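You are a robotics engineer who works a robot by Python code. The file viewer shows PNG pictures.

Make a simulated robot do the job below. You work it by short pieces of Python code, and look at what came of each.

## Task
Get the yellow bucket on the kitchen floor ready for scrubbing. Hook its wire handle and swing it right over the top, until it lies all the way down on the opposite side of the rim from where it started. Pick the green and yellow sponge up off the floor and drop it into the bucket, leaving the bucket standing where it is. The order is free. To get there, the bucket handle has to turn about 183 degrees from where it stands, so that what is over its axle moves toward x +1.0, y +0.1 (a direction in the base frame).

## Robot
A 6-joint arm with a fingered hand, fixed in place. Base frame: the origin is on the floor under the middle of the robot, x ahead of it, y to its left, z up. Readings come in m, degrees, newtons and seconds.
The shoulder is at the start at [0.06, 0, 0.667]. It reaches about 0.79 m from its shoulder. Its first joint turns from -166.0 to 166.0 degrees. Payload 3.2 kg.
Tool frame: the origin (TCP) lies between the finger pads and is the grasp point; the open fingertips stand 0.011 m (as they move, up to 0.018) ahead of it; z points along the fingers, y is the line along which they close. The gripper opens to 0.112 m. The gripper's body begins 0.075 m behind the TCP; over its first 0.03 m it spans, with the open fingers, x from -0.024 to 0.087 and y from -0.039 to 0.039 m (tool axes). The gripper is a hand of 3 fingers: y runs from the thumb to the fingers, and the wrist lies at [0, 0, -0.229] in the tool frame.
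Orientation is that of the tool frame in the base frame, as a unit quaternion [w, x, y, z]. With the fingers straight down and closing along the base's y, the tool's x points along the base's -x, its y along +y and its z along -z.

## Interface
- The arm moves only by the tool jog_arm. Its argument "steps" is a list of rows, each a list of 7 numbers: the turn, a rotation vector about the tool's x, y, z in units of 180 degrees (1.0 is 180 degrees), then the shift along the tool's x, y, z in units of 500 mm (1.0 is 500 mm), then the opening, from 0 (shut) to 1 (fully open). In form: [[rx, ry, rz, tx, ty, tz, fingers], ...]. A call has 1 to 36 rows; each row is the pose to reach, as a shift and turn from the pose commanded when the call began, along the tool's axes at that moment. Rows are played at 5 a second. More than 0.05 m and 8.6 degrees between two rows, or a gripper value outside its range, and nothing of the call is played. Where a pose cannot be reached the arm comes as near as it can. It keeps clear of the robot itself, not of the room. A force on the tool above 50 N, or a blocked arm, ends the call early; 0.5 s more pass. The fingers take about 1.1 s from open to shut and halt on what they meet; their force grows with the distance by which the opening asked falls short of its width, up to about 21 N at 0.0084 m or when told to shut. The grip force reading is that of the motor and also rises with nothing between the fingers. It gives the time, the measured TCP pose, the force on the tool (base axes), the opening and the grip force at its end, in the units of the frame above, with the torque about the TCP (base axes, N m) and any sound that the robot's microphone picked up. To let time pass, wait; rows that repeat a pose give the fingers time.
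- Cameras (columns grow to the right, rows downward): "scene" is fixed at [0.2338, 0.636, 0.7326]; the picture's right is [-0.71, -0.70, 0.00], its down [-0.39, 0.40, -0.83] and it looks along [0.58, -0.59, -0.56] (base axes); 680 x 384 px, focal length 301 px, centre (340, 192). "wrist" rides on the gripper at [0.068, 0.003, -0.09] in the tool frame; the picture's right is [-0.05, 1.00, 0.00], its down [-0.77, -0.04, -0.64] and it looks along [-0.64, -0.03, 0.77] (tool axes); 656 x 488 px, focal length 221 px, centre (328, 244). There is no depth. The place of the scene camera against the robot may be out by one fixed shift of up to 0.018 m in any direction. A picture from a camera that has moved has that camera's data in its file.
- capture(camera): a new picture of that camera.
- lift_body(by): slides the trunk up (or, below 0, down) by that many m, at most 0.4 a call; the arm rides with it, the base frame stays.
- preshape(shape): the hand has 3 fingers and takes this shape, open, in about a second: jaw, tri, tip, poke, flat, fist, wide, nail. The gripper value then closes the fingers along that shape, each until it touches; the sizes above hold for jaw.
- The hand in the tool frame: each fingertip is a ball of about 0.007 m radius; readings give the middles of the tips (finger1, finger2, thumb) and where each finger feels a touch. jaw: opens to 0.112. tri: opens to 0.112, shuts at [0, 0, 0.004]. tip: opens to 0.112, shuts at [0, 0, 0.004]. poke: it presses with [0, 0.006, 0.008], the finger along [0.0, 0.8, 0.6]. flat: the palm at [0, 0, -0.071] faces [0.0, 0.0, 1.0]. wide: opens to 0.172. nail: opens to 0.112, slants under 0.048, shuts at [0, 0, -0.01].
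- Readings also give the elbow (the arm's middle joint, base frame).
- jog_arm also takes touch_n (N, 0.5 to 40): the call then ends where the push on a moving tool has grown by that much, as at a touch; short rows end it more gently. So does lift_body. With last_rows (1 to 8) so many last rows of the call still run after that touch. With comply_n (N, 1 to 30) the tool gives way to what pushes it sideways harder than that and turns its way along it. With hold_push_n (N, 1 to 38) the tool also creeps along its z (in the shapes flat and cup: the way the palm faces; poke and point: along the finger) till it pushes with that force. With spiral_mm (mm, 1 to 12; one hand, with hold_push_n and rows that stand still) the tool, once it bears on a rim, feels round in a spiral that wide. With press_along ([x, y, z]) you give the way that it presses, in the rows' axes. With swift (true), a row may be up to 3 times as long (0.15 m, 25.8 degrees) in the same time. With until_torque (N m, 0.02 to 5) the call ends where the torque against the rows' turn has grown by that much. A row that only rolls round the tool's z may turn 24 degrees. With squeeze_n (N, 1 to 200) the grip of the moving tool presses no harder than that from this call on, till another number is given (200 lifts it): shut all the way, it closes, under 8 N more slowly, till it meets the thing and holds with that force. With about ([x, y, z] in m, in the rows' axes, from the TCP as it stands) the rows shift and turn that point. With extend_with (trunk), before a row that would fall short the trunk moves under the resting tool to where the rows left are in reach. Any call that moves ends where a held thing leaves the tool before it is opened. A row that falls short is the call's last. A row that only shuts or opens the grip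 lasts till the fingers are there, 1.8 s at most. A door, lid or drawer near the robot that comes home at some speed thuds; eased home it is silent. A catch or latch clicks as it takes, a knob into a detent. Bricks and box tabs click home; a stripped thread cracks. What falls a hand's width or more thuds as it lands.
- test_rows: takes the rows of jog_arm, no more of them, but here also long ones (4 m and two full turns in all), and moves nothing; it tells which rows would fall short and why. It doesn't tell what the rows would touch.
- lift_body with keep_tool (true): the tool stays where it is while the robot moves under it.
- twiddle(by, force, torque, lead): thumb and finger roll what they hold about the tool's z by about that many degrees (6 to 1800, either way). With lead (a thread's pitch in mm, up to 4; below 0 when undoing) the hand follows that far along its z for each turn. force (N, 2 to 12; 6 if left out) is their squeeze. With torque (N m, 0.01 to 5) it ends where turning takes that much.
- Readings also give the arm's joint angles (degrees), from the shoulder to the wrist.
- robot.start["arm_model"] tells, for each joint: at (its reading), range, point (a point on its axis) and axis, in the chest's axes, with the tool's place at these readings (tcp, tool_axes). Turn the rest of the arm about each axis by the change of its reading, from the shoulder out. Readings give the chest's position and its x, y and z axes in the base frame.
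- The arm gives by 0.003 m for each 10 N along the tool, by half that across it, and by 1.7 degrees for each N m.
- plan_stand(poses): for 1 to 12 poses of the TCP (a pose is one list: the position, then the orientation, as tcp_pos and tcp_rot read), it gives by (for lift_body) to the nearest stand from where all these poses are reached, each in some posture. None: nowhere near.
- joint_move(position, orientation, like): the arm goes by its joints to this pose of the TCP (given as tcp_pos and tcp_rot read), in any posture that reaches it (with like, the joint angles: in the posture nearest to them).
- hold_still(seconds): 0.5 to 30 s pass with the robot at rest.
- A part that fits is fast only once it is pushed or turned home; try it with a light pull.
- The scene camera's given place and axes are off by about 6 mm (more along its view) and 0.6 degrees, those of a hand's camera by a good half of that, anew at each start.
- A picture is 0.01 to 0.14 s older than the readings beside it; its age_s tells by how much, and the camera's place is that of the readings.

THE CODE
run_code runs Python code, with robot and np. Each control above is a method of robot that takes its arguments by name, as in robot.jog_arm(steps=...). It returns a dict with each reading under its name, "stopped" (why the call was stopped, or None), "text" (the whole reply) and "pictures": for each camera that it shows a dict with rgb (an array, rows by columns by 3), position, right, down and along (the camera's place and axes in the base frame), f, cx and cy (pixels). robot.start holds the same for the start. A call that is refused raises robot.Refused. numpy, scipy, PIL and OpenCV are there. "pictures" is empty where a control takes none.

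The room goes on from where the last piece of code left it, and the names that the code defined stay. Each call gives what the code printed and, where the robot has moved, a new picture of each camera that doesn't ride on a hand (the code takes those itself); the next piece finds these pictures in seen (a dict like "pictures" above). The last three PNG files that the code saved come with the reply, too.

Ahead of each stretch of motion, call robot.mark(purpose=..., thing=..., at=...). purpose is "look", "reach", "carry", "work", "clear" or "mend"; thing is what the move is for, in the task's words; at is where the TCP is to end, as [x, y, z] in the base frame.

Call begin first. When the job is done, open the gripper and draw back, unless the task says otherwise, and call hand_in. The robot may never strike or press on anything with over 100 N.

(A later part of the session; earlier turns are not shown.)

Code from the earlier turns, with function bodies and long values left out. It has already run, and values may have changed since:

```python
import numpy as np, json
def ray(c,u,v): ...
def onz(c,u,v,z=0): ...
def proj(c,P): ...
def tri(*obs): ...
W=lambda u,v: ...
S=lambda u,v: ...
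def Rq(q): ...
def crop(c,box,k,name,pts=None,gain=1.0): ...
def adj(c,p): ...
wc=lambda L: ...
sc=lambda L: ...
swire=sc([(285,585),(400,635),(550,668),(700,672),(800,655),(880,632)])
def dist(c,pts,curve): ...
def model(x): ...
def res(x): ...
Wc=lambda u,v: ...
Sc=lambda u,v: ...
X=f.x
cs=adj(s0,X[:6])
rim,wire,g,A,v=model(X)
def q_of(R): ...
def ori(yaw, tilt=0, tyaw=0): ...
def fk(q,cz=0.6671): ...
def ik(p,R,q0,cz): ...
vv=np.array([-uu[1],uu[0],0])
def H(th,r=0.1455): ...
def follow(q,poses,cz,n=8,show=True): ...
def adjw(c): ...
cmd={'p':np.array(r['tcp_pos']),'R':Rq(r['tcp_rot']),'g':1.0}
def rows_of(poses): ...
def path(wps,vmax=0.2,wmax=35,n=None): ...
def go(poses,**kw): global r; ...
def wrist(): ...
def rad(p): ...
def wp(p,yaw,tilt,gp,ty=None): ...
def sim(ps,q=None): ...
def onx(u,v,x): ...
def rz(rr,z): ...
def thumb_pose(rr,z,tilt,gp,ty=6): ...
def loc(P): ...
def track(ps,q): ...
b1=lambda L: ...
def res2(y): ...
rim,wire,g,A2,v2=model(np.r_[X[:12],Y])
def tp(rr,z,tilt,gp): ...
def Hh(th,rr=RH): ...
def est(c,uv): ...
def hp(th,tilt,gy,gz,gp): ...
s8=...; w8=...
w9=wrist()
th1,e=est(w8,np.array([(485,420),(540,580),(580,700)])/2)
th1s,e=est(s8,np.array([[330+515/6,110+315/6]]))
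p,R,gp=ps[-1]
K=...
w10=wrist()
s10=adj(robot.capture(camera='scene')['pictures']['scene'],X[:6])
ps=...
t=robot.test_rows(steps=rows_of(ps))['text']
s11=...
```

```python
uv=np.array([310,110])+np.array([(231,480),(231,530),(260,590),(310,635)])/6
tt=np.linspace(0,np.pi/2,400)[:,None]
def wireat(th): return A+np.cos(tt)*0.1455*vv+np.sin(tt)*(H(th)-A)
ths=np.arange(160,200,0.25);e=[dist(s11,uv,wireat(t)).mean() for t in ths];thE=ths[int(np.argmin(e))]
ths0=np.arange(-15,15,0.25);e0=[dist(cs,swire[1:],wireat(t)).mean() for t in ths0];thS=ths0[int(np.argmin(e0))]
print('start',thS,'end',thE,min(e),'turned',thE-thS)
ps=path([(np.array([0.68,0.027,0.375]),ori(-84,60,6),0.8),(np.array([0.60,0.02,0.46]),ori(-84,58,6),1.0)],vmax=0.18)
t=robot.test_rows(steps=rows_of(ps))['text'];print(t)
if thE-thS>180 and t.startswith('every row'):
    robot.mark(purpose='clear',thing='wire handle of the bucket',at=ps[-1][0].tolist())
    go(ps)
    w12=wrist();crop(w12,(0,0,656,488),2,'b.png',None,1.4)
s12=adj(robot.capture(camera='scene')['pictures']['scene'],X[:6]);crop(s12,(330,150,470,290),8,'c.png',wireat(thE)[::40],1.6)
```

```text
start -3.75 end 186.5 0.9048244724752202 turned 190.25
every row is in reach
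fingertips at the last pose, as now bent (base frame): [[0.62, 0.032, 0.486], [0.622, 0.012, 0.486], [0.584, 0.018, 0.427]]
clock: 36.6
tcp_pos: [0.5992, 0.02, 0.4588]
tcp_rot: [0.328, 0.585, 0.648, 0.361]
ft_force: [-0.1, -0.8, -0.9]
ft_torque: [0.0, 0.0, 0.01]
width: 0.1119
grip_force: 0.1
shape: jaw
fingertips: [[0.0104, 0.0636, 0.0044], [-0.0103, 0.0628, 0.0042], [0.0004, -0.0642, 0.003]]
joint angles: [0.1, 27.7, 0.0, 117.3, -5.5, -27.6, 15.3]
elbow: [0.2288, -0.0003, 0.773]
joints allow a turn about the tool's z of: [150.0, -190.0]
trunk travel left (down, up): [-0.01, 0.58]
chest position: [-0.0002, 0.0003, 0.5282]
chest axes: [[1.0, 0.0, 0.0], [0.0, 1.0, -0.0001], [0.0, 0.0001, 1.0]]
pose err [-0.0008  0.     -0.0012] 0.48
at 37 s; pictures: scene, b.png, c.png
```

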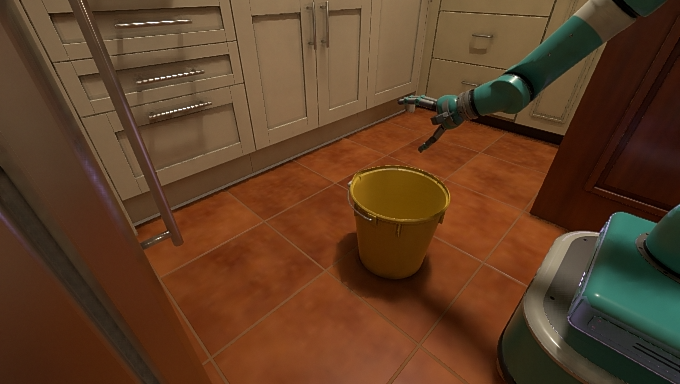

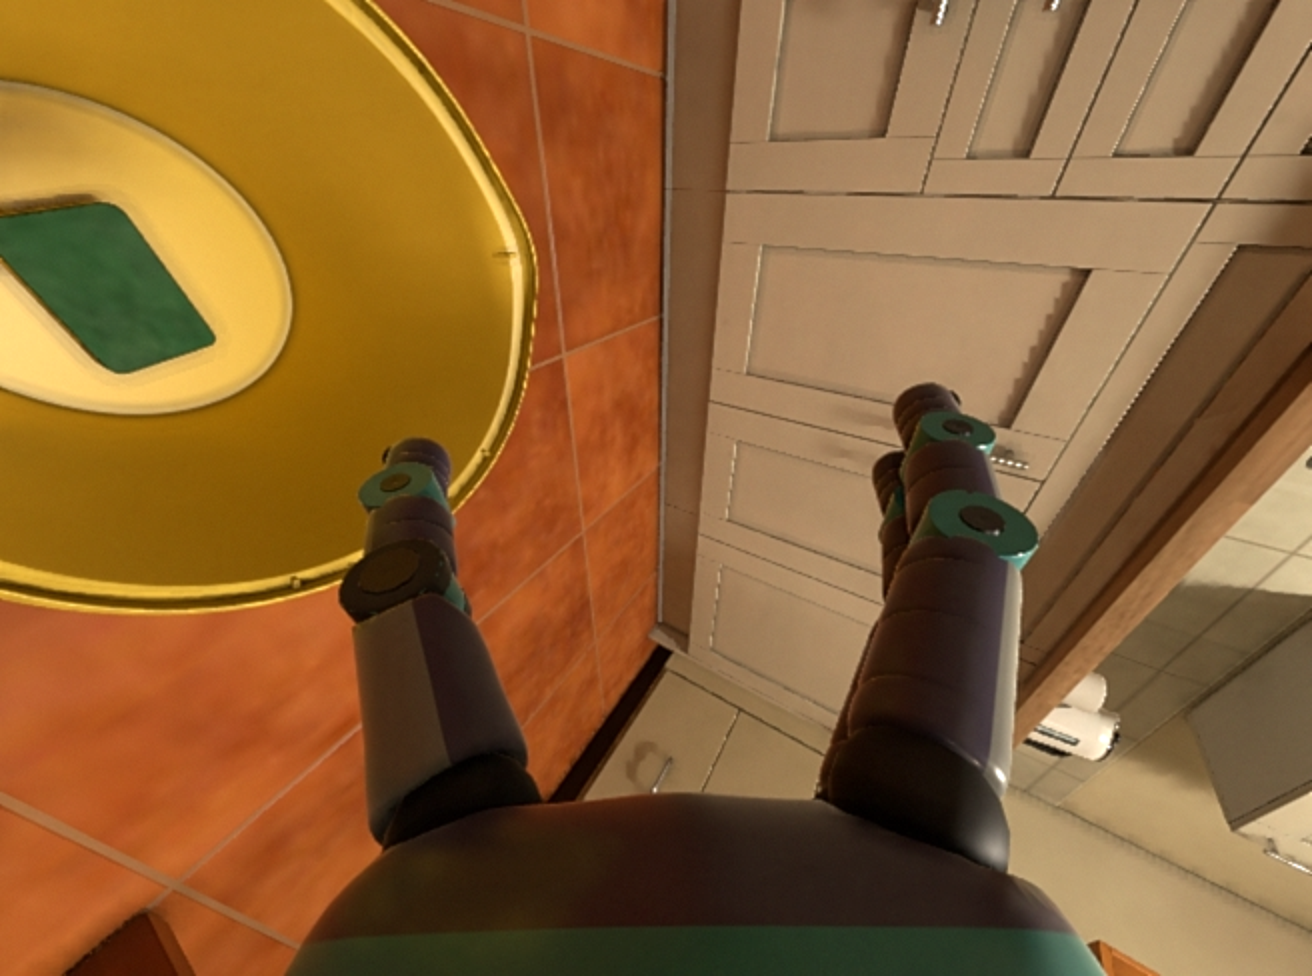

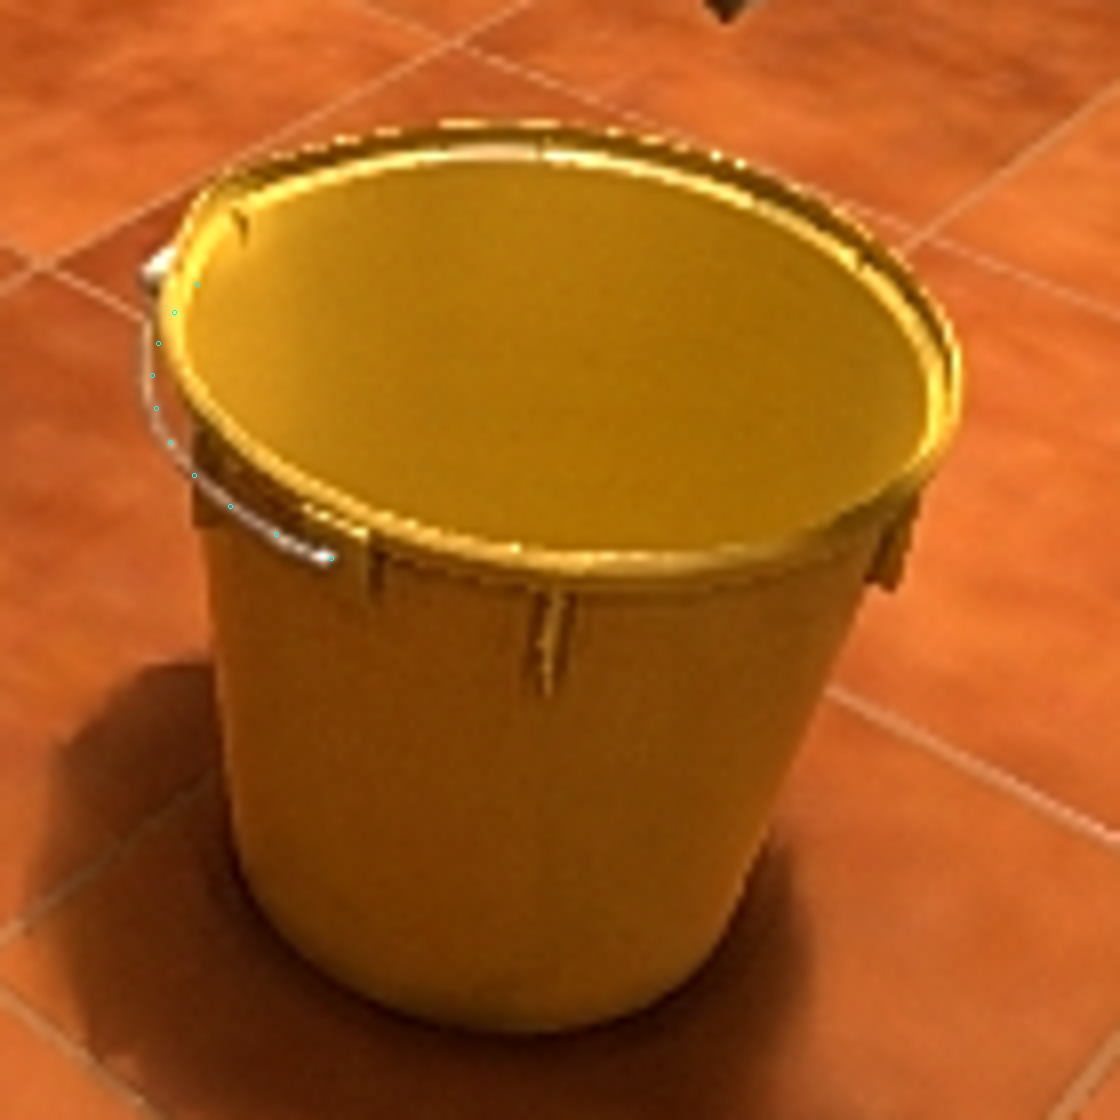

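Request:
hand_in()

```text
Handed in.
```

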